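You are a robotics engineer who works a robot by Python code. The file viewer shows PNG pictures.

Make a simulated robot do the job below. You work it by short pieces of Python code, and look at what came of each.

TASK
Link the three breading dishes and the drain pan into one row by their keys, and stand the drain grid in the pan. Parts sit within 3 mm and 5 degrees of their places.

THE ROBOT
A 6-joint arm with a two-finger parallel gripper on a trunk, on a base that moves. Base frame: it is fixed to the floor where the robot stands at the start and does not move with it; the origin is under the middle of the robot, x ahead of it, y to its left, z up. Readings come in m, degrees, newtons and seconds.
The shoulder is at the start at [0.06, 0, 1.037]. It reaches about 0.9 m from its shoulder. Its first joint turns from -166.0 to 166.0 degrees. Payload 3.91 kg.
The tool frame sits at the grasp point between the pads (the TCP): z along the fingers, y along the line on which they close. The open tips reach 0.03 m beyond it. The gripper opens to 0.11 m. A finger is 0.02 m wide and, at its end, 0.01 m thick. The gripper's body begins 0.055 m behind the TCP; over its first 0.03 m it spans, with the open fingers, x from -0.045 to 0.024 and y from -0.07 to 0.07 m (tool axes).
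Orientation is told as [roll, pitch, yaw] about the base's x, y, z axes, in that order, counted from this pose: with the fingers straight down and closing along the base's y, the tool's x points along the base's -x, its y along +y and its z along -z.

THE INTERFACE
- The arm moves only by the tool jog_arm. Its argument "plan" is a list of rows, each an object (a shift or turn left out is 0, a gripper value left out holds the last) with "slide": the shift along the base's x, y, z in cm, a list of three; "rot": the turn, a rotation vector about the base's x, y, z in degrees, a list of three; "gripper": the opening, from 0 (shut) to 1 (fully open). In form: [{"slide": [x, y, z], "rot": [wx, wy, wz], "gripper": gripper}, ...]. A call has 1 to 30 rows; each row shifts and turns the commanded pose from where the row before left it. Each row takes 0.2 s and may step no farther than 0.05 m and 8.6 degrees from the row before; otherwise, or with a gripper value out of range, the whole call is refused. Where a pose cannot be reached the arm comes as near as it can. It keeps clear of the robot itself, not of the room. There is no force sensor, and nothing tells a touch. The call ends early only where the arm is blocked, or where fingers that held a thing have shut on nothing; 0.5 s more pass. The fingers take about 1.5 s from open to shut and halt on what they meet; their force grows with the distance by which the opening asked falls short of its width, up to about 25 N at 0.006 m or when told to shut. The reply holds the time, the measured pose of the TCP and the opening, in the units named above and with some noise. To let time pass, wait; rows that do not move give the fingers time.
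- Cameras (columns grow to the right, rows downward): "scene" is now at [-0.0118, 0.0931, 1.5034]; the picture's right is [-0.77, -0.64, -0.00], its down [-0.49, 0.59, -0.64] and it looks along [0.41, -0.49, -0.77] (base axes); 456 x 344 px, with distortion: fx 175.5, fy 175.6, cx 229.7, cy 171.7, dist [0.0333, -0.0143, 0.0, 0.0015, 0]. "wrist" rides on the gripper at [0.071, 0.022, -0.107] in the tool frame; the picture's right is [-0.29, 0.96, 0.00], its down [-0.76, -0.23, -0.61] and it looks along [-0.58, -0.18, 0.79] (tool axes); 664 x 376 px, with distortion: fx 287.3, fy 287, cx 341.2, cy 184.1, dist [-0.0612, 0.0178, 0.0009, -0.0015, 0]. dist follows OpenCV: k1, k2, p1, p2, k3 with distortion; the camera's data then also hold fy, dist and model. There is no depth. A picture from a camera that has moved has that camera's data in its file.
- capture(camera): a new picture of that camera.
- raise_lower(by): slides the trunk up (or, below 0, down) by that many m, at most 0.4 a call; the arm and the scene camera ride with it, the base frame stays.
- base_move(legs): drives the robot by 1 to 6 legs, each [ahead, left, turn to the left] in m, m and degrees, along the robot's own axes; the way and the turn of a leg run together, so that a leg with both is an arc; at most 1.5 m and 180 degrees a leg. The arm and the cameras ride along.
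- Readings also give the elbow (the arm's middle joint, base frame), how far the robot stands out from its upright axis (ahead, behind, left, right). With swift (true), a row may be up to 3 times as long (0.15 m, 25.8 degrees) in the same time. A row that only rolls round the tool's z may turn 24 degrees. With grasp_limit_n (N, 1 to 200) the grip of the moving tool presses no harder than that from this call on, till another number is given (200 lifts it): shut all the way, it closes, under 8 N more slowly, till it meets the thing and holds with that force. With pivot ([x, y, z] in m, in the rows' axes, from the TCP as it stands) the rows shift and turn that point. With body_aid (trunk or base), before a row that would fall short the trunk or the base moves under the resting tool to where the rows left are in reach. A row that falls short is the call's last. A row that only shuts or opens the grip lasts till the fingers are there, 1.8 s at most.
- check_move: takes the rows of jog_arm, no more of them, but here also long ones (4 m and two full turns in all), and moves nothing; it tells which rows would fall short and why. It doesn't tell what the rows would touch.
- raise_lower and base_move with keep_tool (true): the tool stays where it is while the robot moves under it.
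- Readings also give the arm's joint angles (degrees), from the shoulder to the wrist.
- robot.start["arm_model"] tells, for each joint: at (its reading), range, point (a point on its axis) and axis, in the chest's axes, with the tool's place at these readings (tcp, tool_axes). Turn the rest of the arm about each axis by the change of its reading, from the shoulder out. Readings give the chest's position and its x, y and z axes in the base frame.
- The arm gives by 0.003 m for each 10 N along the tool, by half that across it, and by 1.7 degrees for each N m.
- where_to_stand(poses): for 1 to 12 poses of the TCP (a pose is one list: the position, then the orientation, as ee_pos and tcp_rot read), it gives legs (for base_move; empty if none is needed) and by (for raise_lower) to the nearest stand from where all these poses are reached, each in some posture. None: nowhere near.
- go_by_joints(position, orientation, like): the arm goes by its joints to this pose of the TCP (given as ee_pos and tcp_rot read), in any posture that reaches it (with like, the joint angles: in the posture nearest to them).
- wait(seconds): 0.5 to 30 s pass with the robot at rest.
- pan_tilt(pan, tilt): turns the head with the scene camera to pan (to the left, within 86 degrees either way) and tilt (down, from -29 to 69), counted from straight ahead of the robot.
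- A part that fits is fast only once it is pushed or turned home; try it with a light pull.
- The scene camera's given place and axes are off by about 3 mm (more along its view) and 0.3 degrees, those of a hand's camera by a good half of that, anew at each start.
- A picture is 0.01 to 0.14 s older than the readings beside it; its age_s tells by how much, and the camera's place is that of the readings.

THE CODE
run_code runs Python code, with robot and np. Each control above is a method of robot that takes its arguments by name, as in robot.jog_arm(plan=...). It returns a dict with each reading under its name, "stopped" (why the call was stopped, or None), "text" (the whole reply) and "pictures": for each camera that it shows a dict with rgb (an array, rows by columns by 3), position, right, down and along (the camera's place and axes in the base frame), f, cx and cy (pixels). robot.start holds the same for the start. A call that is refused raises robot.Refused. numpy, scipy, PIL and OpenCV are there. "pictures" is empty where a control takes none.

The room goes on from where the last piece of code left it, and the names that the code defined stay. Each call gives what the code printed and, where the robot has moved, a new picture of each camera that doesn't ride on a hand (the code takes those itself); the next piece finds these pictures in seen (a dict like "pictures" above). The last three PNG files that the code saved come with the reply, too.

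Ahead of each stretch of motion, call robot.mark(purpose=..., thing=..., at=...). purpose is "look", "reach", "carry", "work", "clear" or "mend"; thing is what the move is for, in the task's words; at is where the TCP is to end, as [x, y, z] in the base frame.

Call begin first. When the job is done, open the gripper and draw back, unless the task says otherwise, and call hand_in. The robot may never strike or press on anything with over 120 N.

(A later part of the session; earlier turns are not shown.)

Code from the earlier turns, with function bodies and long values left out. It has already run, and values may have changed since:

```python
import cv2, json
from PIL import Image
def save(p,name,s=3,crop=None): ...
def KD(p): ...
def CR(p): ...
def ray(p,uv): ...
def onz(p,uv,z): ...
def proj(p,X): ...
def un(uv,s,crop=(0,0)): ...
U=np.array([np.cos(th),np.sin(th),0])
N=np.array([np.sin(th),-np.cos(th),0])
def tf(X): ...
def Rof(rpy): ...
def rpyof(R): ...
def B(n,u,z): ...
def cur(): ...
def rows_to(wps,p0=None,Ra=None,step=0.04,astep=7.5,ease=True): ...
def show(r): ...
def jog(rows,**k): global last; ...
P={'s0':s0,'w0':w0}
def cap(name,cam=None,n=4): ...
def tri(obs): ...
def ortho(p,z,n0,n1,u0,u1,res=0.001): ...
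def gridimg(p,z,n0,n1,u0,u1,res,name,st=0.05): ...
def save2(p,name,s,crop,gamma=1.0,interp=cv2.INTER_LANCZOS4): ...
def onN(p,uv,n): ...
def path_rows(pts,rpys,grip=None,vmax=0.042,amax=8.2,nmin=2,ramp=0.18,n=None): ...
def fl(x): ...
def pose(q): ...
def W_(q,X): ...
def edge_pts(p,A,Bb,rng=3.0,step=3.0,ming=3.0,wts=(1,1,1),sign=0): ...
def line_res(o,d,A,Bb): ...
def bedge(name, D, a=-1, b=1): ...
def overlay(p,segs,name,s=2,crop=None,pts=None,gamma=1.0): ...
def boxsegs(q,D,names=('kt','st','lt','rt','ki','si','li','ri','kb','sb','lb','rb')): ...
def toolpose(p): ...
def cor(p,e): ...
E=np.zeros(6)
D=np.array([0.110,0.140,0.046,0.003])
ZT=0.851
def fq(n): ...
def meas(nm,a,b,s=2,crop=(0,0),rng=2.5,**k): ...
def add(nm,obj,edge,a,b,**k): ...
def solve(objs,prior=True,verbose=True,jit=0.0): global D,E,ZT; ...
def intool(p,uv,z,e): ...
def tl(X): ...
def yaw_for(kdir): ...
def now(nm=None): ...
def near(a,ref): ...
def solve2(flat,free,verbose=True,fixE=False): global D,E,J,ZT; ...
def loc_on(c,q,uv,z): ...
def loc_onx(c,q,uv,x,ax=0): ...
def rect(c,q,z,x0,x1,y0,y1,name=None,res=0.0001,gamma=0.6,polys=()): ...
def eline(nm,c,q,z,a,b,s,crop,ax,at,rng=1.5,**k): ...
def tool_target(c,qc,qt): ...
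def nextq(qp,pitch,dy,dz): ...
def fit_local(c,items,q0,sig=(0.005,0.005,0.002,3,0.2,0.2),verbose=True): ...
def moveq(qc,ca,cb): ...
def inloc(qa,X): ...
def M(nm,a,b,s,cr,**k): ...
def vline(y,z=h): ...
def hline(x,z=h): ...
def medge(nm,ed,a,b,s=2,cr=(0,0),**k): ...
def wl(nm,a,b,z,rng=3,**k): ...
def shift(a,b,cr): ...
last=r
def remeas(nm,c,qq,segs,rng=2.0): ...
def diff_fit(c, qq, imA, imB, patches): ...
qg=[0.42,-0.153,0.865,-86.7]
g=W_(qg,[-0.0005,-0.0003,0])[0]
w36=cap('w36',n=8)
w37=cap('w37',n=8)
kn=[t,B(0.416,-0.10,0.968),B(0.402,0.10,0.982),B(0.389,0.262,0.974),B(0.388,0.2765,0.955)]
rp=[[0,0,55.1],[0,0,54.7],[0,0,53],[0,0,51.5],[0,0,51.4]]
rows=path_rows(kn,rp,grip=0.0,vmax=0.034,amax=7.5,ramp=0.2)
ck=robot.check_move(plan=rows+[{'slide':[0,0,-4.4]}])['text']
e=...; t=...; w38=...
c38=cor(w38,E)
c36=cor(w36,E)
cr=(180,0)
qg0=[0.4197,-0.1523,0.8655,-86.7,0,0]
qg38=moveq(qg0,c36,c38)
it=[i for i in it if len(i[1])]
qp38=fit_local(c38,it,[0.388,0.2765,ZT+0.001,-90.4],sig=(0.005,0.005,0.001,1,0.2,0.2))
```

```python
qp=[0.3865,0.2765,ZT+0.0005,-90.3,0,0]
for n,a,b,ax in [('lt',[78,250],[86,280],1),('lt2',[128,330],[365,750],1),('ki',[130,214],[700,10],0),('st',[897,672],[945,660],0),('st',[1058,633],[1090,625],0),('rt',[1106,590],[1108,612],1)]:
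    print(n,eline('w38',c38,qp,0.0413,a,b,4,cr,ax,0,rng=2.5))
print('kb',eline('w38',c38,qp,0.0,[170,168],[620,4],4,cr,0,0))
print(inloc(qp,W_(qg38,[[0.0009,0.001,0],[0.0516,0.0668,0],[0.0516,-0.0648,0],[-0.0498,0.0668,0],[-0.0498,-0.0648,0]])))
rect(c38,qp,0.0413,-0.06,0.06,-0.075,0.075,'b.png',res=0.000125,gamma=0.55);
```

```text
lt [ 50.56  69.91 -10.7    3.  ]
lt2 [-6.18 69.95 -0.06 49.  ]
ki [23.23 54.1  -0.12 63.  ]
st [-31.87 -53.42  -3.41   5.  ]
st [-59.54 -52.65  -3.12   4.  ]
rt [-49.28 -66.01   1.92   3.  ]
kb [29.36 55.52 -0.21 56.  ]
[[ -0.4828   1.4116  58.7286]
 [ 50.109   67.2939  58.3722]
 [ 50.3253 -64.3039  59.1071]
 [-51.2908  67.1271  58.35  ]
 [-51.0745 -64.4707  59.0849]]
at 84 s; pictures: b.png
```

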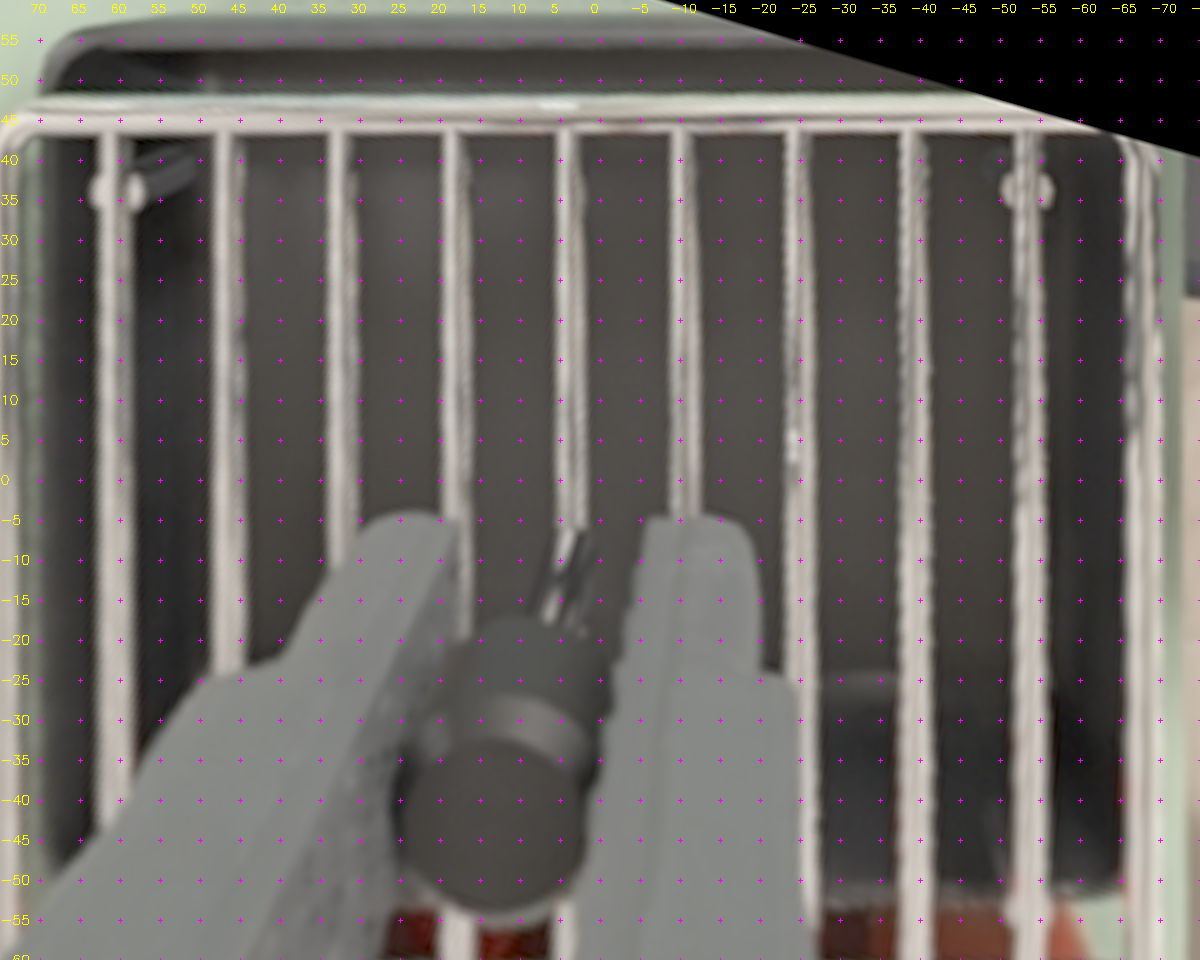

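```python
dv=-U*0.25-N*0.14+np.array([0,0,-1.1])
jog([{'slide':fl(dv*k)} for k in (0.35,0.4,0.25)])
w39=cap('w39',n=10);t,e=now('w39');print(tf([t]),e)
c39=cor(w39,E);qg39=moveq(qg38,c38,c39)
print(inloc(qp,W_(qg39,[[0.0009,0.001,0],[0.0516,0.0668,0],[0.0516,-0.0648,0],[-0.0498,0.0668,0],[-0.0498,-0.0648,0]])))
save2(w39,'a.png',4,(180,0,500,240),0.6)
rect(c39,qp,0.0413,-0.06,0.06,-0.075,0.075,'b.png',res=0.000125,gamma=0.55);
```

```text
{'t': 85.5, 'stopped': None, 'ee_pos': [0.4744, -0.0232, 0.9437], 'tcp_rot': [0.5, 0.0, 51.4], 'width': 0.0173, 'joint angles': [-25.6, 15.5, 0.0, 116.3, 0.4, 48.5, -65.2]}
[[0.3875 0.2743 0.9438]] [ 0.3686 -0.0594 51.4786]
[[  2.9717   1.46    48.1986]
 [ 53.52    67.3763  48.0053]
 [ 53.8231 -64.2224  48.511 ]
 [-47.8797  67.1423  47.8861]
 [-47.5766 -64.4564  48.3918]]
at 86 s; pictures: scene, a.png, b.png
```

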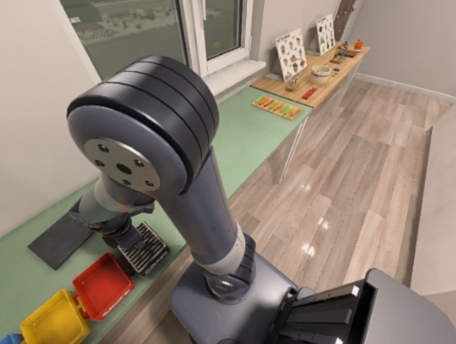

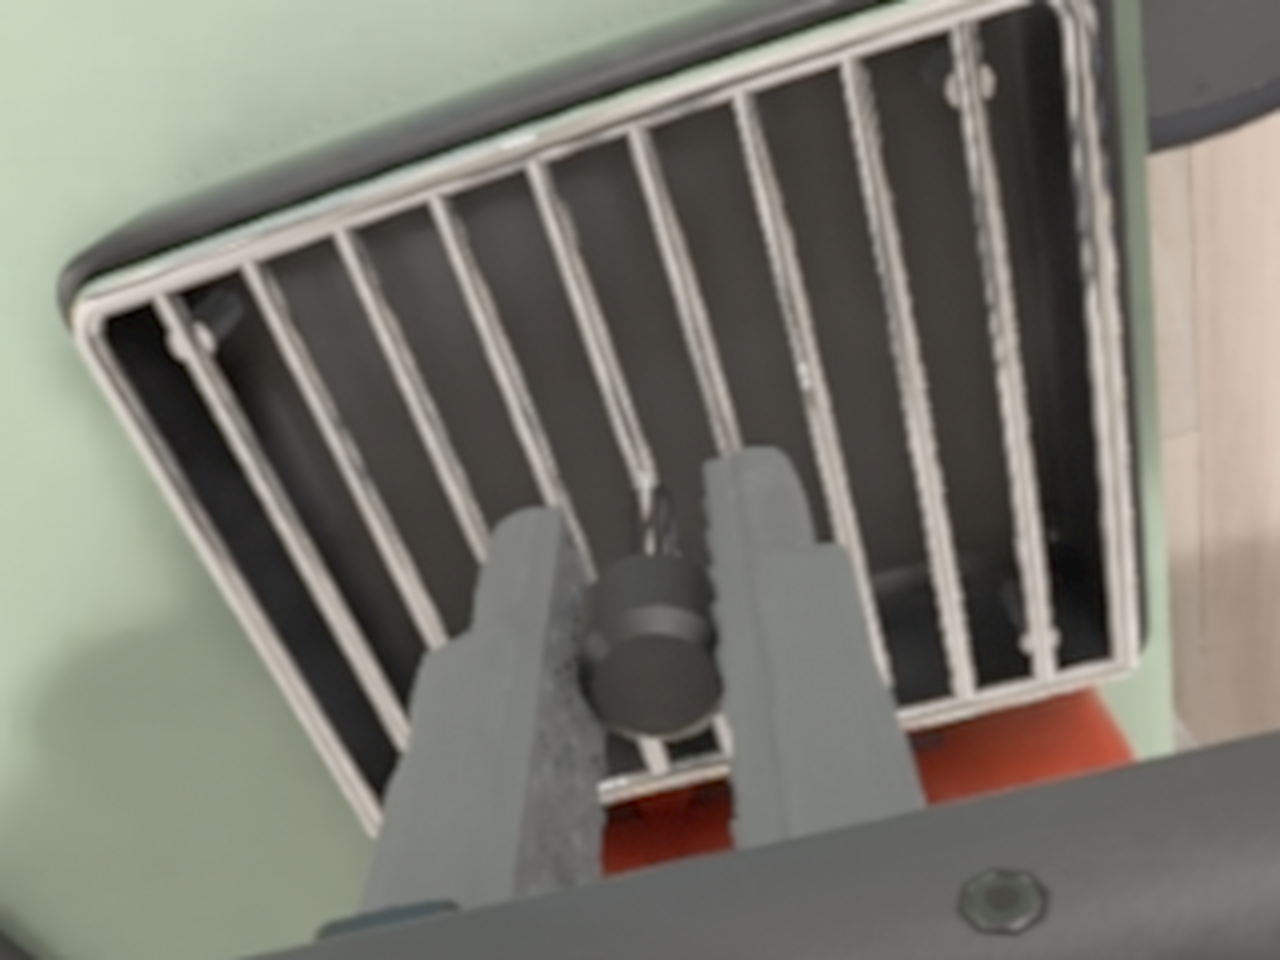

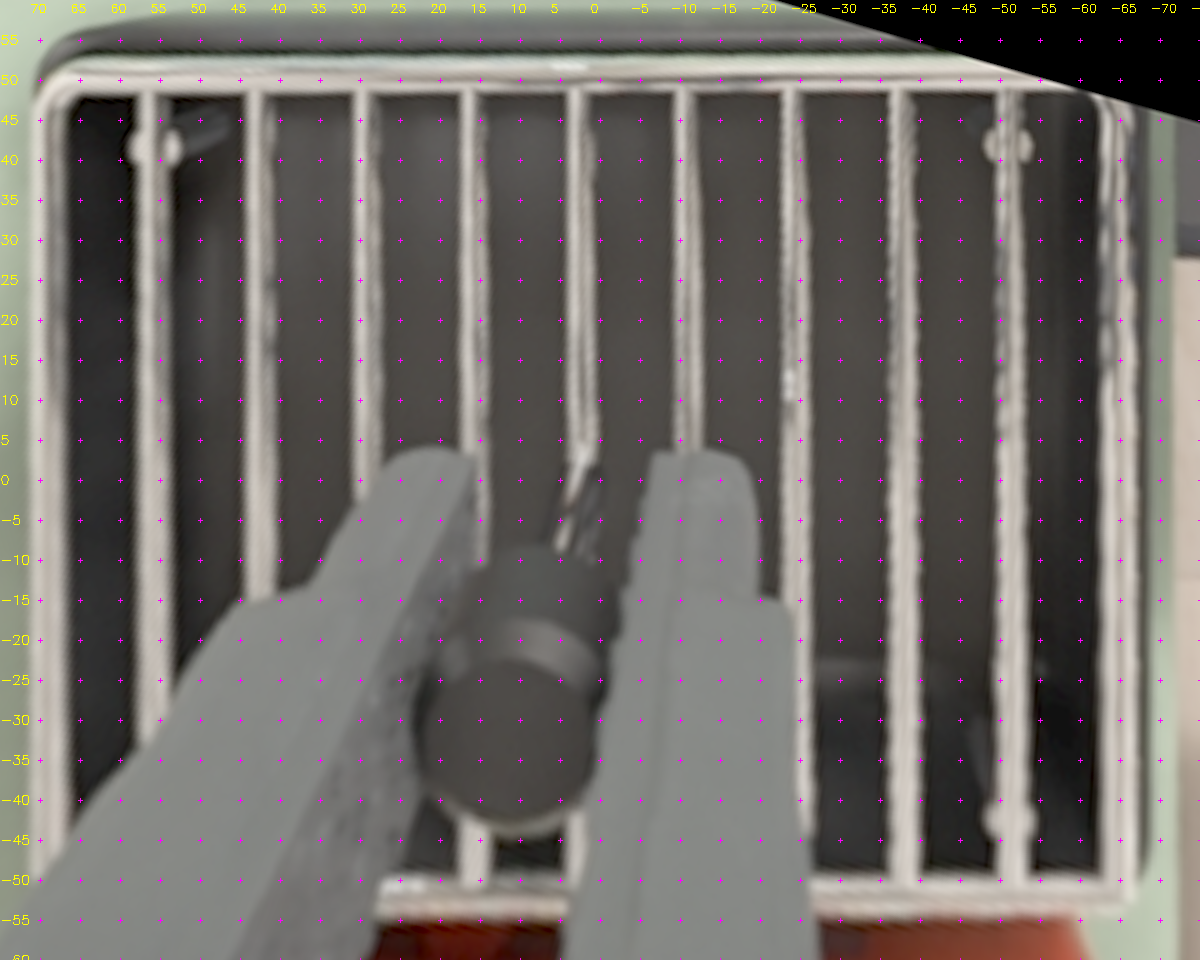

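```python
jog([{'slide':fl(U*0.05-N*0.04+[0,0,-0.3])}]+[{'slide':[0,0,-z]} for z in (0.35,0.4,0.55,0.6,0.5,0.3,0.17)])
w40=cap('w40',n=10);t,e=now('w40');print(tf([t]),e,shift(w39,w40,(250,60,400,115)),shift(w39,w40,(325,135,362,186)))
save2(w40,'a.png',2,(0,0,664,376),0.8)
save2(w40,'b.png',4,(160,0,500,240),0.6)
```

```text
{'t': 87.3, 'stopped': None, 'ee_pos': [0.4746, -0.022, 0.9133], 'tcp_rot': [0.5, 0.0, 51.4], 'width': 0.0173, 'joint angles': [-25.9, 20.2, 0.0, 118.2, 0.4, 42.0, -64.9]}
[[0.3859 0.2758 0.9123]] [ 0.3655 -0.1242 51.4152] (array([-0.2652, -0.8081], dtype=float32), 0.9561278956049434) (array([-0.009 , -0.3564], dtype=float32), 0.7715027214408592)
at 87 s; pictures: scene, a.png, b.png
```

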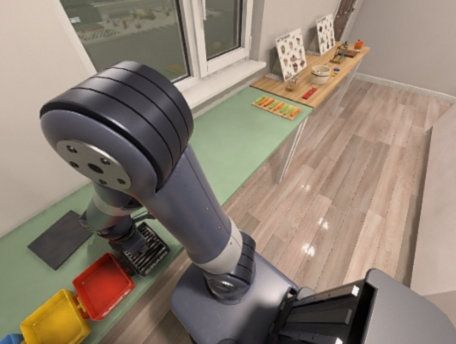

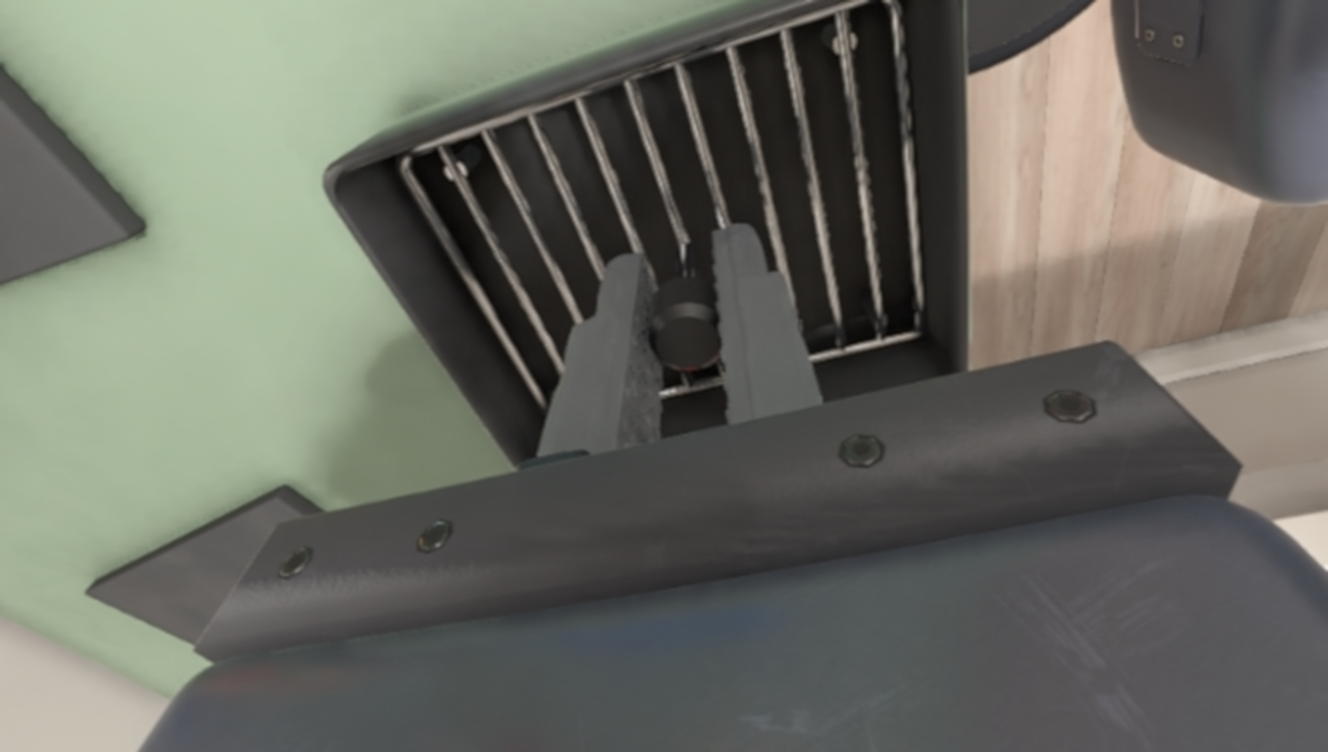

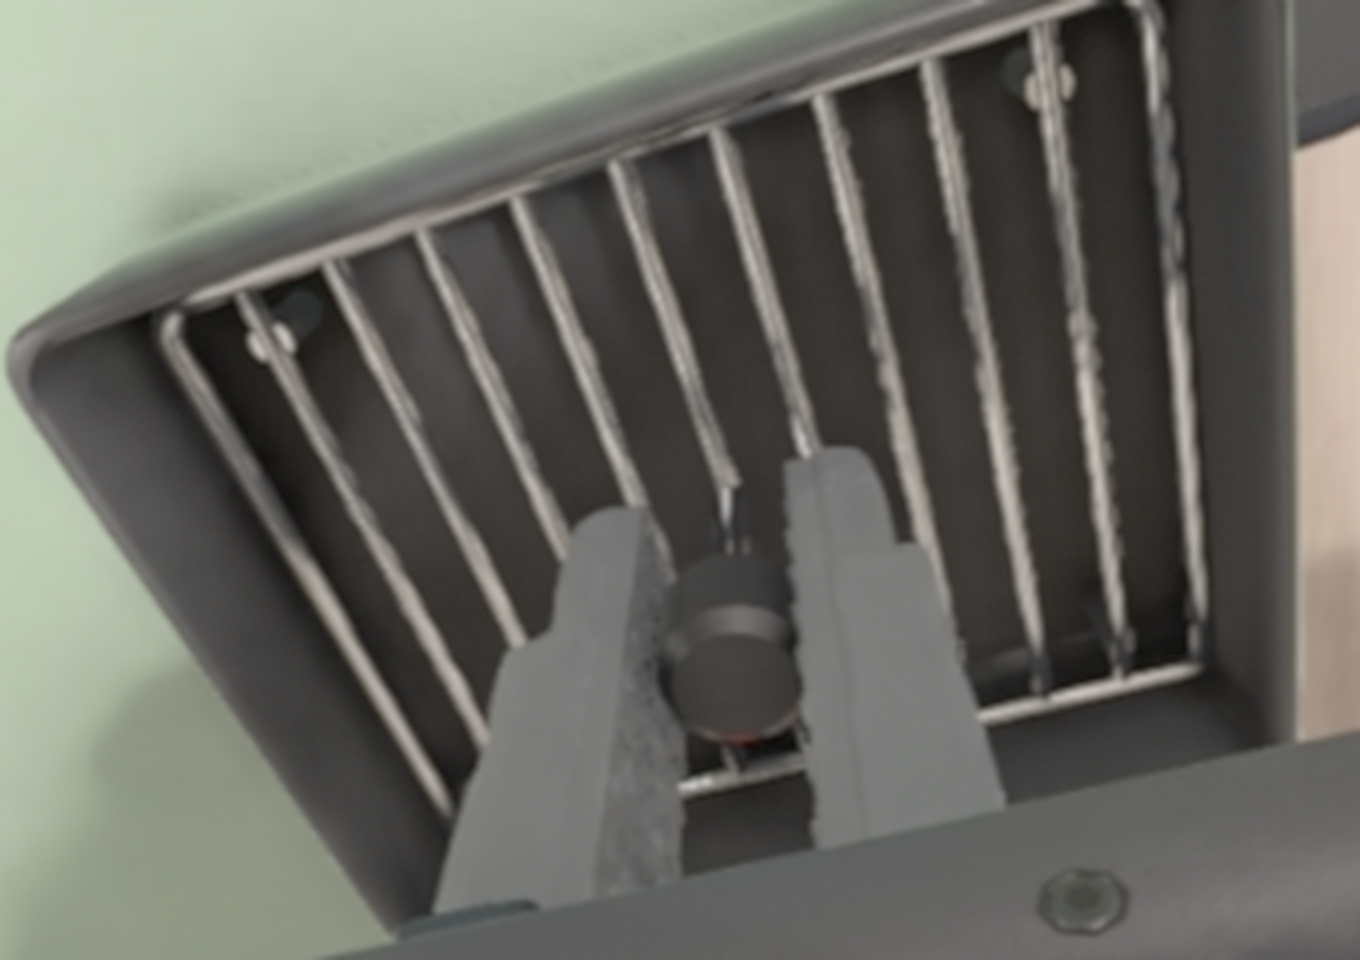

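```python
jog([{'slide':[0,0,-0.16]}])
w41=cap('w41',n=6);t,e=now('w41')
end=B(0.34,0.39,1.08)
robot.mark(purpose='clear',thing='drain grid',at=fl(end))
jog([{'gripper':0.5}])
w42=cap('w42',n=8);print('grid shift on release',shift(w41,w42,(250,60,400,105)))
save2(w42,'b.png',4,(160,0,500,240),0.6)
rows=path_rows([t,t+[0,0,0.055],end],[e,[0,0,e[2]-2],[0,0,-22]],vmax=0.034,amax=7.8,ramp=0.18)
for r_ in rows[5:]: r_['gripper']=1.0
print(tf(t+np.cumsum([r['slide'] for r in rows],0)/100)[:6])
ck=robot.check_move(plan=rows)['text'];print(ck)
if ck.startswith('every'):
    jog(rows)
    w43=cap('w43',n=12);s43=cap('s43',n=8)
    save2(w43,'a.png',2,(0,0,664,376),0.85);save(s43,'c.png',3)
```

```text
{'t': 87.8, 'stopped': None, 'ee_pos': [0.4746, -0.022, 0.9133], 'tcp_rot': [0.5, 0.0, 51.4], 'width': 0.0173, 'joint angles': [-25.8, 20.2, 0.0, 118.1, 0.4, 42.0, -65.0]}
{'t': 88.8, 'stopped': None, 'ee_pos': [0.4736, -0.0215, 0.9112], 'tcp_rot': [0.5, 0.1, 51.4], 'width': 0.0554, 'joint angles': [-25.8, 20.5, 0.0, 118.3, 0.4, 41.5, -65.0]}
grid shift on release (array([0.4481, 2.9715], dtype=float32), 0.9198734657078537)
[[0.3859 0.2757 0.923 ]
 [0.3859 0.2757 0.9395]
 [0.3859 0.2757 0.959 ]
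 [0.3858 0.2759 0.9744]
 [0.3852 0.2773 0.9878]
 [0.384  0.2802 1.0007]]
every row is in reach
{'t': 93.6, 'stopped': None, 'ee_pos': [0.5095, 0.0962, 1.0779], 'tcp_rot': [-0.2, 0.3, -21.9], 'width': 0.11, 'joint angles': [-47.9, 6.7, 0.0, 98.7, -0.1, 74.9, 30.8]}
at 94 s; pictures: scene, b.png, a.png, c.png
```

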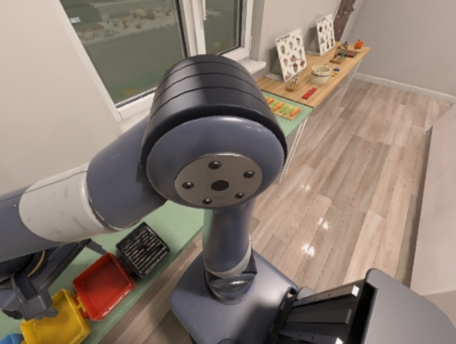

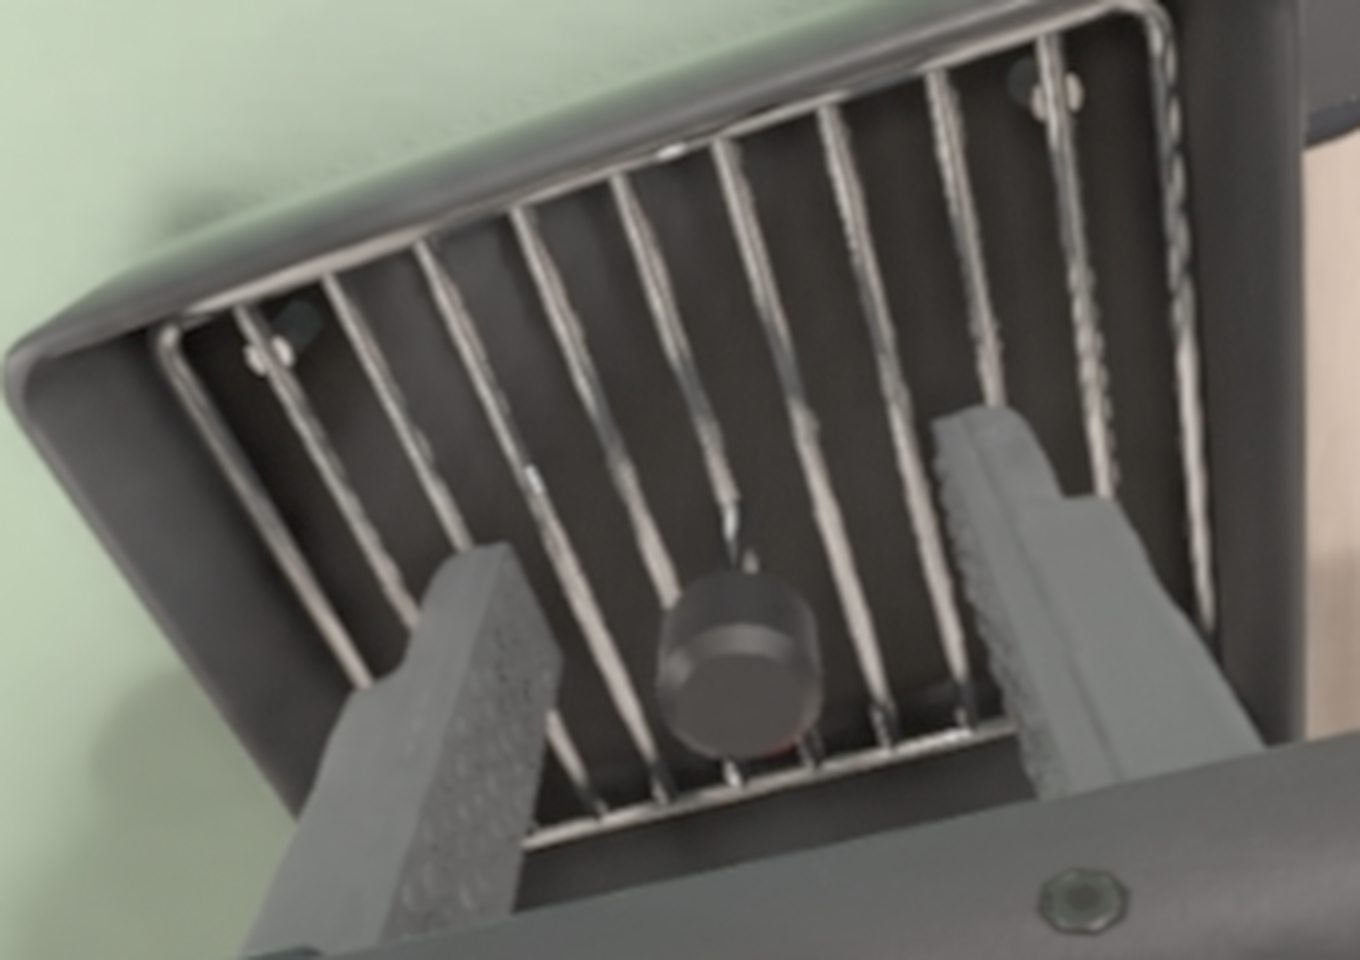

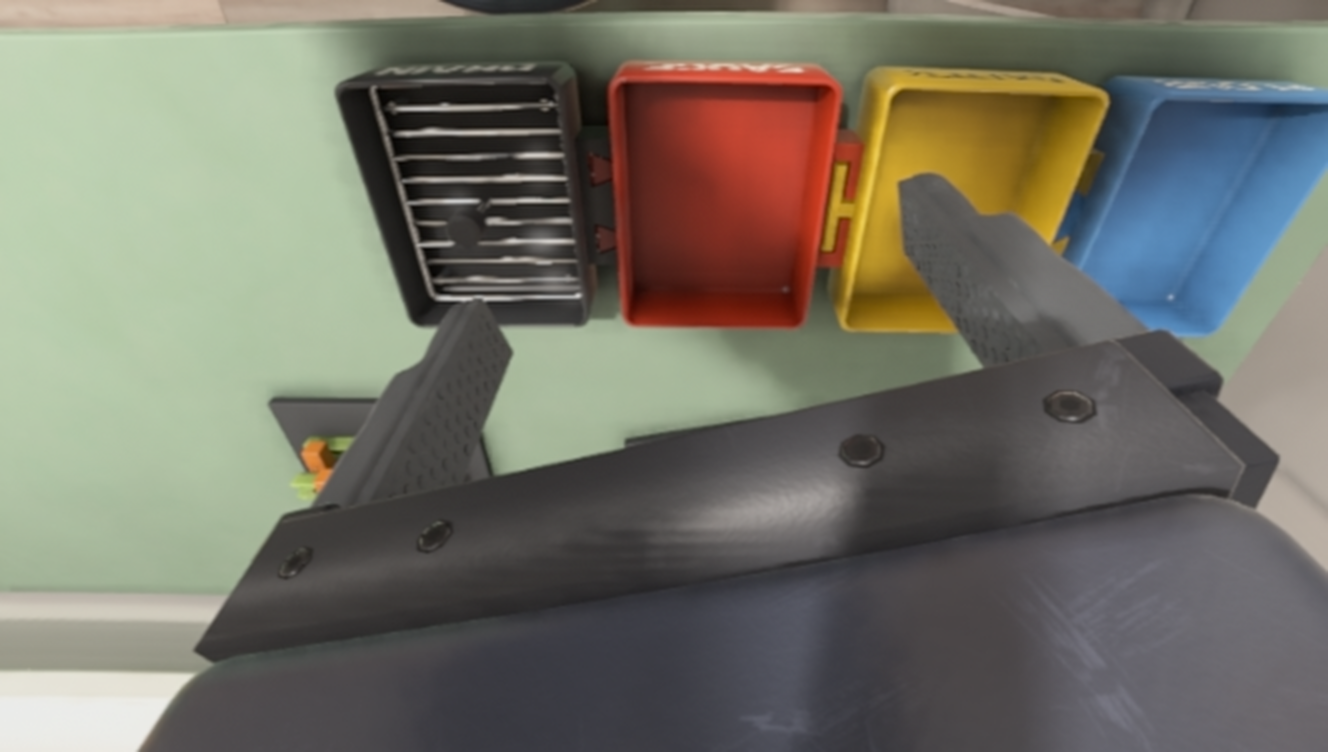

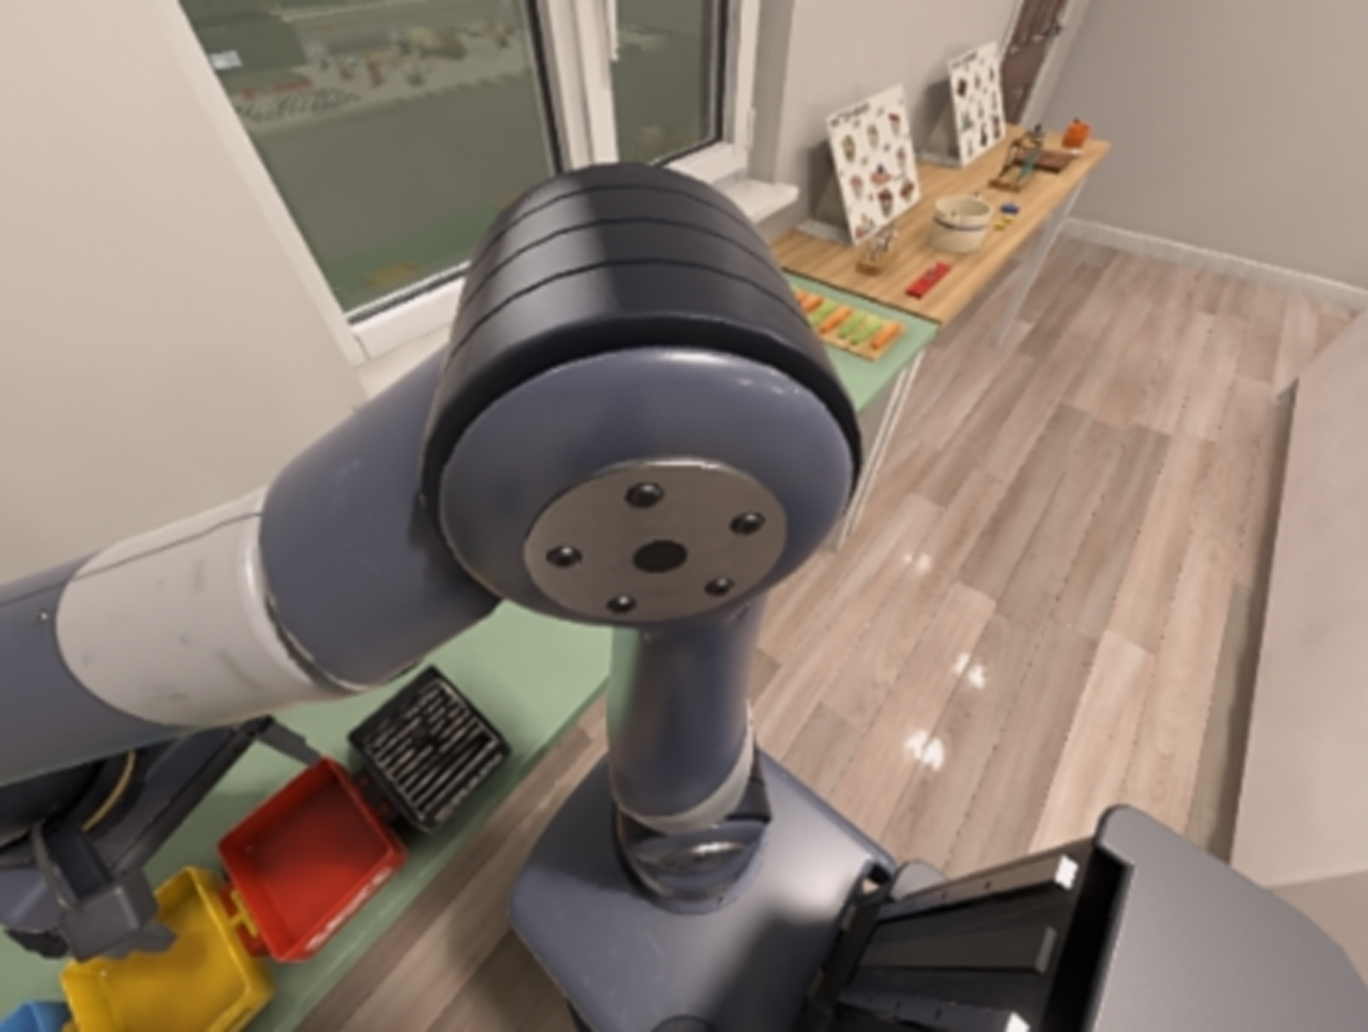

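```python
c43=cor(w43,E)
res={}
for n,i,eds in [('pan',0,[('kt',[338,105],[408,312]),('lt',[505,325],[578,325]),('lt',[420,326],[436,326]),('rb',[385,65],[560,61]),('si',[561,100],[582,290])]),
              ('red',1,[('kt',[608,95],[623,310]),('lt',[636,328],[795,328]),('rb',[628,61],[815,63]),('st',[812,280],[806,315]),('st',[841,96],[838,124])]),
              ('yel',2,[('lt',[850,332],[945,333]),('rb',[878,66],[1055,72]),('kb',[864,82],[858,128]),('st',[1108,105],[1096,142]),('kb',[834,272],[832,288])]),
              ('blue',3,[('lt',[1180,336],[1210,336]),('rb',[1120,75],[1295,83]),('st',[1324,178],[1222,324])])]:
    it=[medge('w43',e_,a,b,rng=2.0,ming=1.0) for e_,a,b in eds];it=[k for k in it if len(k[1])]
    res[n]=fit_local(c43,it,[0.387+0.0015*i,0.2755+0.13*i,ZT+0.0005,-90.6],sig=(0.005,0.005,0.0003,1,0.02,0.02))
for a,b in (('pan','red'),('red','yel'),('yel','blue'),('pan','yel'),('pan','blue')):
    print(a,b,inloc(res[a],W_(res[b],[0,0,0])),round(res[b][3]-res[a][3],2))
ideal=[nextq(res['pan'],0.130*i,0,0) for i in range(4)]
overlay(c43,sum([boxsegs(k,D,('kt','st','lt','rt')) for k in ideal],[]),'a.png',3,(155,10,664,185),gamma=0.7)
save2(w43,'b.png',6,(160,20,450,175),0.6)
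```

```text
[  0.3882   0.2746   0.8519 -90.0885  -0.0008  -0.0031] sd [0.0004 0.0003 0.0007 0.2649 0.02   0.0204] ['0.37/0.12', '0.59/0.09', '0.22/0.25', '-0.65/0.24', '-0.57/0.62']
[  0.3892   0.4055   0.8532 -91.4627  -0.0021  -0.    ] sd [0.0002 0.0002 0.0003 0.2463 0.0202 0.02  ] ['0.58/0.18', '0.51/0.36', '-0.44/0.28', '-0.66/0.95', '-0.69/0.09']
[  0.3922   0.5377   0.8536 -90.6694   0.0008  -0.0004] sd [0.0003 0.0005 0.0005 0.3703 0.02   0.02  ] ['-0.30/0.12', '0.23/0.21', '0.05/0.56', '0.02/0.06']
[  0.3949   0.6688   0.8532 -91.4533   0.0006   0.0003] sd [0.0002 0.0006 0.0003 0.357  0.02   0.02  ] ['-0.12/0.15', '0.08/0.17', '-0.01/0.16']
pan red [[-130.8762    0.8432    1.3537]] -1.37
red yel [[-132.1747   -0.3545    0.3593]] 0.79
yel blue [[-131.1714    1.1064   -0.364 ]] -0.78
pan yel [[-263.0215    3.6588    1.7202]] -0.58
pan blue [[-394.1749    6.0951    1.3624]] -1.36
at 94 s; pictures: a.png, b.png
```

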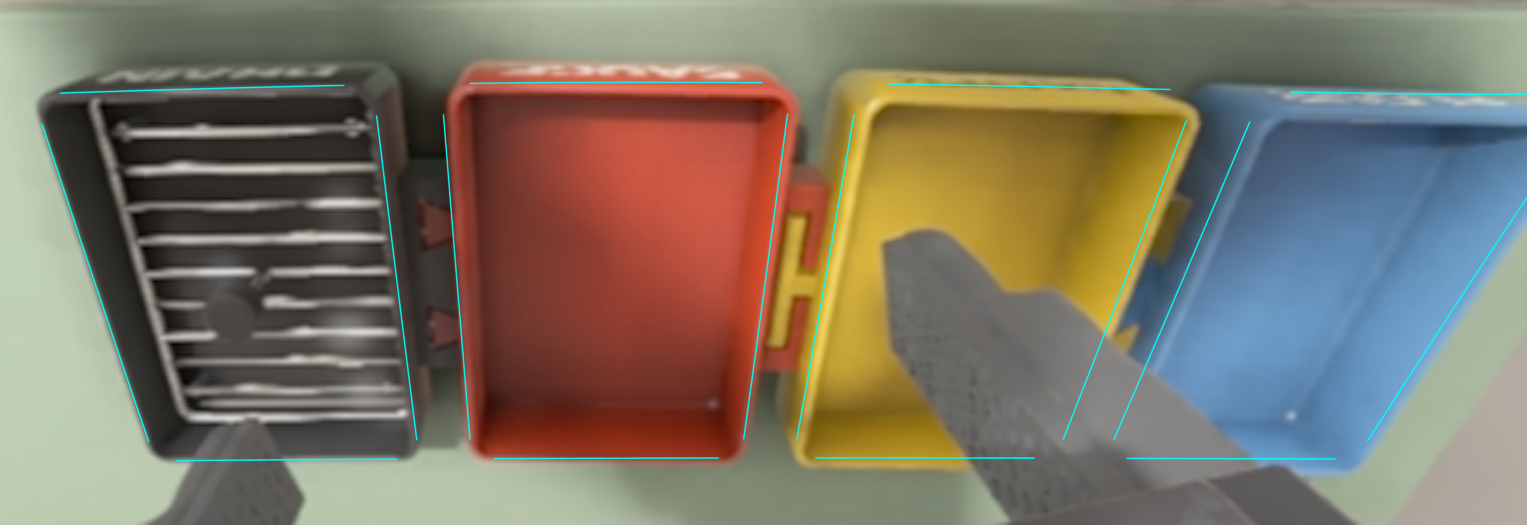

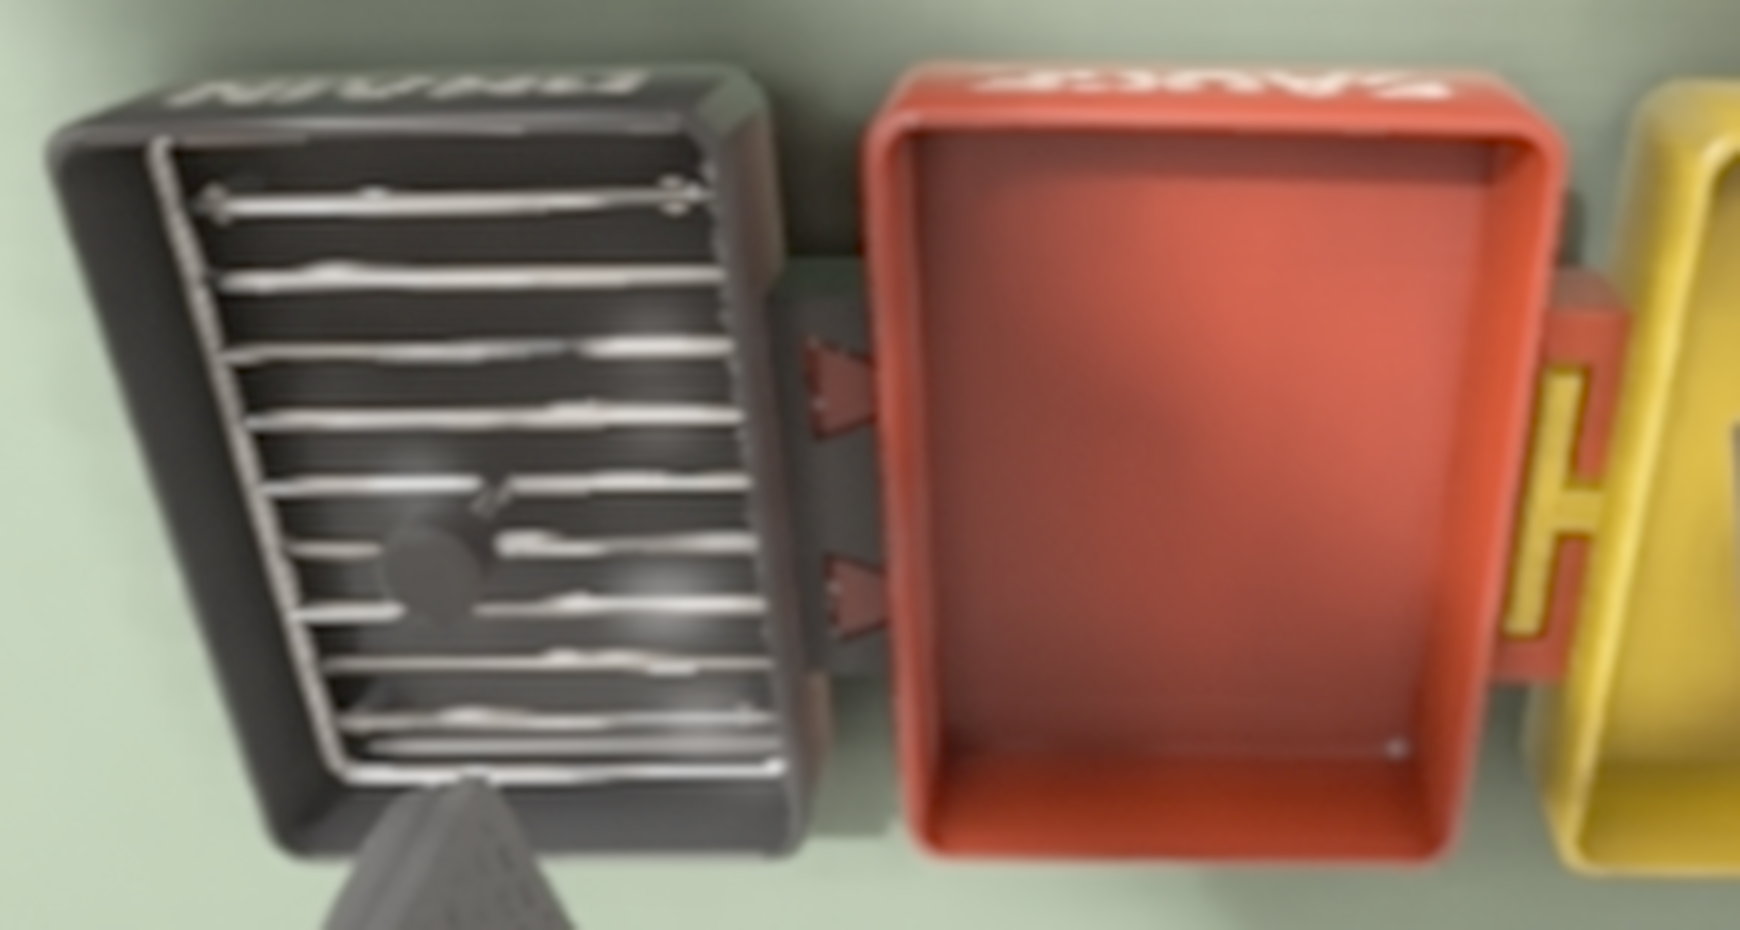

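```python
def like_edges(nm,c,res,specs,ref):
    for ed,z,rngs in specs:
        out=[]
        for n,(a,b) in rngs.items():
            X=W_(res[n],bedge(ed,D,a,b));uvv=proj(c,X)
            pts=meas(nm,uvv[0],uvv[1],s=1,rng=1.8,ming=1.0)
            if len(pts)<4: out.append(n+' -');continue
            L=loc_on(c,ref,pts,z);ax=1 if ed[0] in 'lr' else 0
            pf=np.polyfit(L[:,1-ax],L[:,ax],1);ang=np.degrees(np.arctan(pf[0]))*(1 if ax==1 else -1)
            out.append('%s x%.1f y%.1f a%.2f n%d s%.2f'%(n,L[:,0].mean(),L[:,1].mean(),ang,len(pts),np.std(L[:,ax]-np.polyval(pf,L[:,1-ax]))))
        print(ed,' | '.join(out))
ref=[0.388,0.275,ZT+0.002,-90.5,0,0]
full=(-0.95,0.95)
specs=[('lt',0.0413,{'pan':(-0.95,-0.1),'red':full,'yel':(0,0.95),'blue':(-0.95,-0.6)}),('rb',0,{'pan':full,'red':full,'yel':full,'blue':(-0.8,0.95)}),('ri',0.0413,{'pan':full,'red':full,'yel':full,'blue':(-0.6,0.95)}),
       ('kt',0.0413,{'pan':full,'red':full}),('st',0.0413,{'red':full,'yel':(-0.95,0.1),'blue':(-0.3,0.95)}),('ki',0.0413,{'red':full,'yel':full,'blue':(-0.95,0.3)})]
like_edges('w43',c43,res,specs,ref)
w43g=dict(w43);gr=cv2.cvtColor(w43['rgb'],cv2.COLOR_RGB2GRAY);w43g['rgb']=np.dstack([gr]*3);P['w43g']=w43g
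print('luma');like_edges('w43g',c43,res,specs,ref)
def strip(c,z,y0,y1):
    xs=np.arange(0.07,-0.46,-0.0004);ys=np.arange(y1,y0,-0.0001);xx,yy=np.meshgrid(xs,ys)
    uvv=proj(c,W_(ref,np.c_[xx.ravel(),yy.ravel(),np.full(xx.size,z)])).astype(np.float32)
    im=cv2.remap(c['rgb'],uvv[:,0].reshape(xx.shape),uvv[:,1].reshape(xx.shape),cv2.INTER_CUBIC);im=(255*(im/255.)**0.7).astype(np.uint8)
    im[::50,::6]=(255,0,255);return im
Image.fromarray(np.vstack([strip(c43,0.0413,0.055,0.085),strip(c43,0.0413,-0.09,-0.055)])).save('a.png')
```

```text
lt pan x-25.1 y66.9 a0.68 n15 s0.09 | red x-129.1 y68.1 a0.06 n35 s0.13 | yel x-240.3 y71.2 a-0.00 n17 s0.07 | blue -
rb pan x12.0 y-68.9 a0.49 n17 s0.27 | red x-122.2 y-69.4 a-1.57 n16 s0.26 | yel x-261.0 y-68.1 a-0.69 n39 s0.08 | blue x-387.7 y-66.6 a-0.96 n31 s0.26
ri pan x-1.8 y-66.9 a0.73 n30 s0.25 | red x-131.3 y-67.6 a-0.62 n46 s0.13 | yel x-260.7 y-65.3 a-0.78 n44 s0.14 | blue x-384.2 y-64.0 a-0.12 n34 s0.14
kt pan x53.7 y-2.4 a0.16 n53 s0.09 | red x-75.8 y-5.1 a-0.81 n50 s0.16
st red x-185.8 y-5.4 a-0.29 n48 s0.17 | yel x-316.2 y-24.5 a-0.54 n32 s0.09 | blue x-446.5 y22.8 a-0.16 n35 s0.12
ki red x-79.0 y-2.0 a-0.51 n39 s0.19 | yel x-209.0 y-1.5 a-0.42 n20 s0.10 | blue x-340.0 y-14.7 a-0.14 n34 s0.12
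luma
lt pan x-25.1 y67.0 a0.59 n15 s0.09 | red x-129.1 y68.0 a0.28 n35 s0.16 | yel x-240.3 y71.2 a0.02 n17 s0.08 | blue -
rb pan x11.3 y-68.9 a0.47 n18 s0.28 | red x-127.9 y-69.2 a-1.03 n19 s0.32 | yel x-261.0 y-68.1 a-0.70 n39 s0.08 | blue x-387.7 y-66.6 a-0.95 n31 s0.26
ri pan x-0.5 y-66.9 a0.77 n29 s0.24 | red x-131.3 y-67.6 a-0.61 n46 s0.15 | yel x-260.7 y-65.3 a-0.76 n44 s0.14 | blue x-384.2 y-64.0 a-0.12 n34 s0.14
kt pan x53.7 y-2.4 a0.13 n53 s0.09 | red x-75.9 y-12.0 a-0.69 n44 s0.14
st red x-185.8 y-10.1 a-0.30 n44 s0.20 | yel x-316.2 y-24.5 a-0.52 n32 s0.10 | blue x-444.1 y37.9 a-0.84 n15 s0.36
ki red x-78.9 y-2.1 a-0.49 n49 s0.18 | yel x-209.0 y-1.5 a-0.44 n20 s0.09 | blue x-340.0 y-14.7 a-0.17 n34 s0.12
at 94 s; pictures: a.png
```

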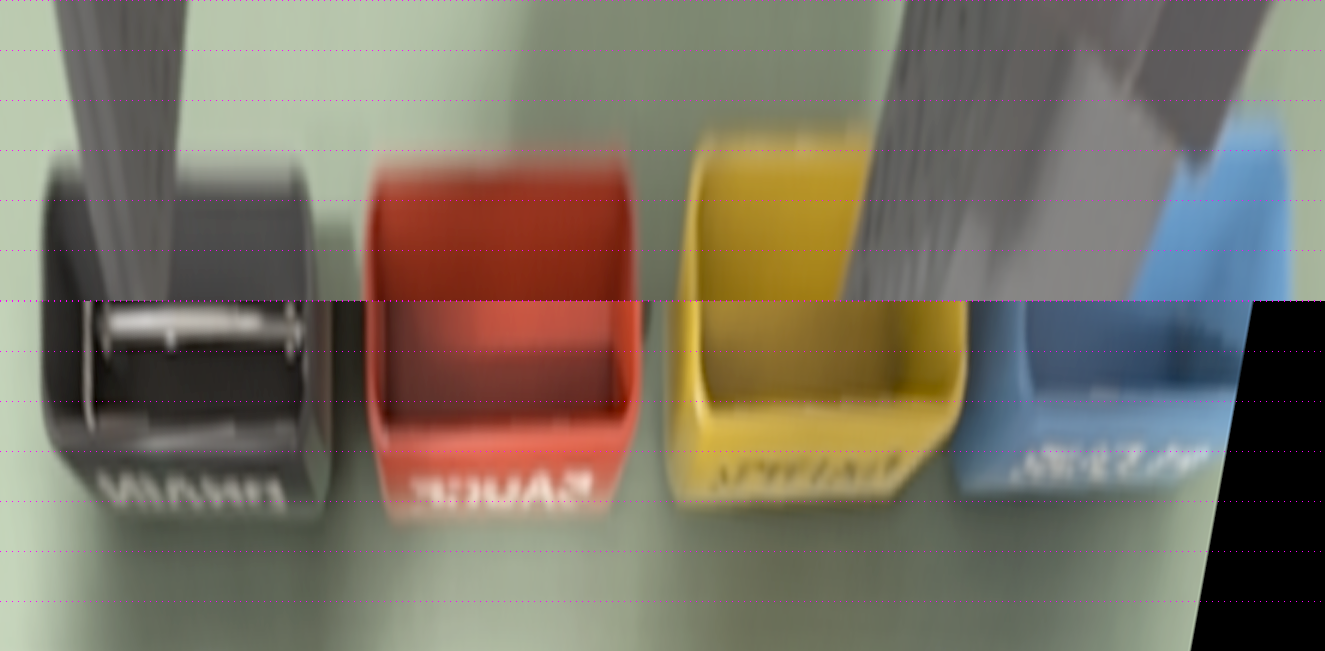

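```python
def ang(nm,a,b,z,rng=3,**k):
    pts=meas(nm,a,b,rng=rng,ming=1.0,**k);X=tf(onz(cor(P[nm],E),pts,z))[:,:2];m=X.mean(0);v=np.linalg.svd(X-m)[2][0]
    an=np.degrees(np.arctan2(v[1],v[0]));return np.r_[m,(an+45)%90-45,len(pts)]
print('pan42 edge',ang('w42',[971,5],[972,360],0.85),'lt',ang('w42',[330,202],[510,458],0.895),'kb',ang('w42',[400,124],[770,10],0.852))
print('pan39 edge',ang('w39',[931,5],[946,370],0.85),'kb',ang('w39',[435,104],[720,6],0.852),'rt',ang('w39',[917,20],[933,310],0.895,rng=2))
print('pan38 edge',ang('w38',[921,5],[938,360],0.85),'kb',ang('w38',[445,84],[670,3],0.852))
print('red11 edge',ang('w11',[700,5],[801,400],0.85),'lt',ang('w11',[70,330],[270,514],0.895,rng=6))
print('yel21 edge',ang('w21',[710,5],[808,400],0.85),'lt',ang('w21',[58,326],[268,516],0.895),'ki',ang('w21',[300,208],[540,121],0.895),'red si',ang('w21',[10,150],[340,6],0.895))
print('yel19 edge',ang('w19',[710,5],[812,400],0.85),'lt',ang('w19',[58,326],[268,516],0.895),'ki',ang('w19',[300,208],[540,121],0.895),'red si',ang('w19',[100,128],[385,5],0.895))
print('w43 edge',ang('w43',[10,35],[430,18],0.85),ang('w43',[600,14],[950,15],0.85),ang('w43',[1000,16],[1320,26],0.85))
```

```text
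pan42 edge [ 0.2997  0.2955 -0.144  84.    ] lt [0.4545 0.3014 8.1452 5.    ] kb [ 0.4222  0.2229  0.1003 53.    ]
pan39 edge [ 0.2995  0.3075  0.0515 87.    ] kb [ 0.4074  0.2215 -0.0556 75.    ] rt [ 0.3179  0.2507 -0.4285 31.    ]
pan38 edge [ 0.299   0.3145 -0.0201 84.    ] kb [ 0.4151  0.2209 -0.0931 57.    ]
red11 edge [ 0.2995  0.3727  0.895  35.    ] lt [ 0.4556  0.3944 -1.2428 67.    ]
yel21 edge [ 0.3002  0.5399 -0.2153 96.    ] lt [ 0.4621  0.5241 -1.7804 70.    ] ki [ 0.3586  0.4856 -1.0448 63.    ] red si [ 0.39    0.4585 -1.168  90.    ]
yel19 edge [ 0.2993  0.5567 -0.241  93.    ] lt [ 0.5123  0.5416 -1.8196 70.    ] ki [ 0.3762  0.4913 -1.229  63.    ] red si [ 0.4015  0.4588 -0.7536 77.    ]
w43 edge [ 0.2979  0.1701  1.168  50.    ] [ 0.2968  0.4167 -0.2505 72.    ] [ 0.2977  0.6316 -0.4087 51.    ]
at 94 s; pictures: none, as the robot has not moved
```

```python
t,e=now('w43');t=(t+np.array(last['ee_pos']))/2
g=B(0.3875,0.2222,0.909)
rows=path_rows([t,B(0.385,0.229,0.965),g],[e,[0,0,-37.7],[0,0,-38.2]],grip=0.24,vmax=0.028,amax=7.8,ramp=0.2)
print(tf(t+np.cumsum([r['slide'] for r in rows],0)/100))
ck=robot.check_move(plan=rows)['text'];print(ck)
if ck.startswith('every'):
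    robot.mark(purpose='reach',thing='drain pan',at=fl(g))
    jog(rows)
    w44=cap('w44',n=12);t,e=now('w44');print(tf([t]),e)
    overlay(cor(w44,E),boxsegs([0.3875,0.2746,ZT+0.001,-90.0],D),'a.png',2,gamma=0.7)
    save2(w44,'b.png',2,(0,0,664,376),0.7)
```

```text
[[0.3446 0.3757 1.0748]
 [0.3507 0.353  1.0691]
 [0.3583 0.3248 1.0591]
 [0.3651 0.2997 1.0469]
 [0.3709 0.278  1.0327]
 [0.3759 0.2598 1.017 ]
 [0.38   0.2454 1.    ]
 [0.3831 0.235  0.982 ]
 [0.3851 0.2286 0.9634]
 [0.3866 0.2245 0.9406]
 [0.3873 0.2226 0.9211]
 [0.3875 0.2222 0.909 ]]
every row is in reach
{'t': 96.6, 'stopped': None, 'ee_pos': [0.441, -0.0665, 0.91], 'tcp_rot': [0.1, 0.1, -38.2], 'width': 0.0264, 'joint angles': [-15.6, 18.4, 0.0, 121.5, 0.2, 40.0, 14.6]}
[[0.3877 0.2222 0.9094]] [  0.0627   0.154  -38.2868]
at 97 s; pictures: scene, a.png, b.png
```

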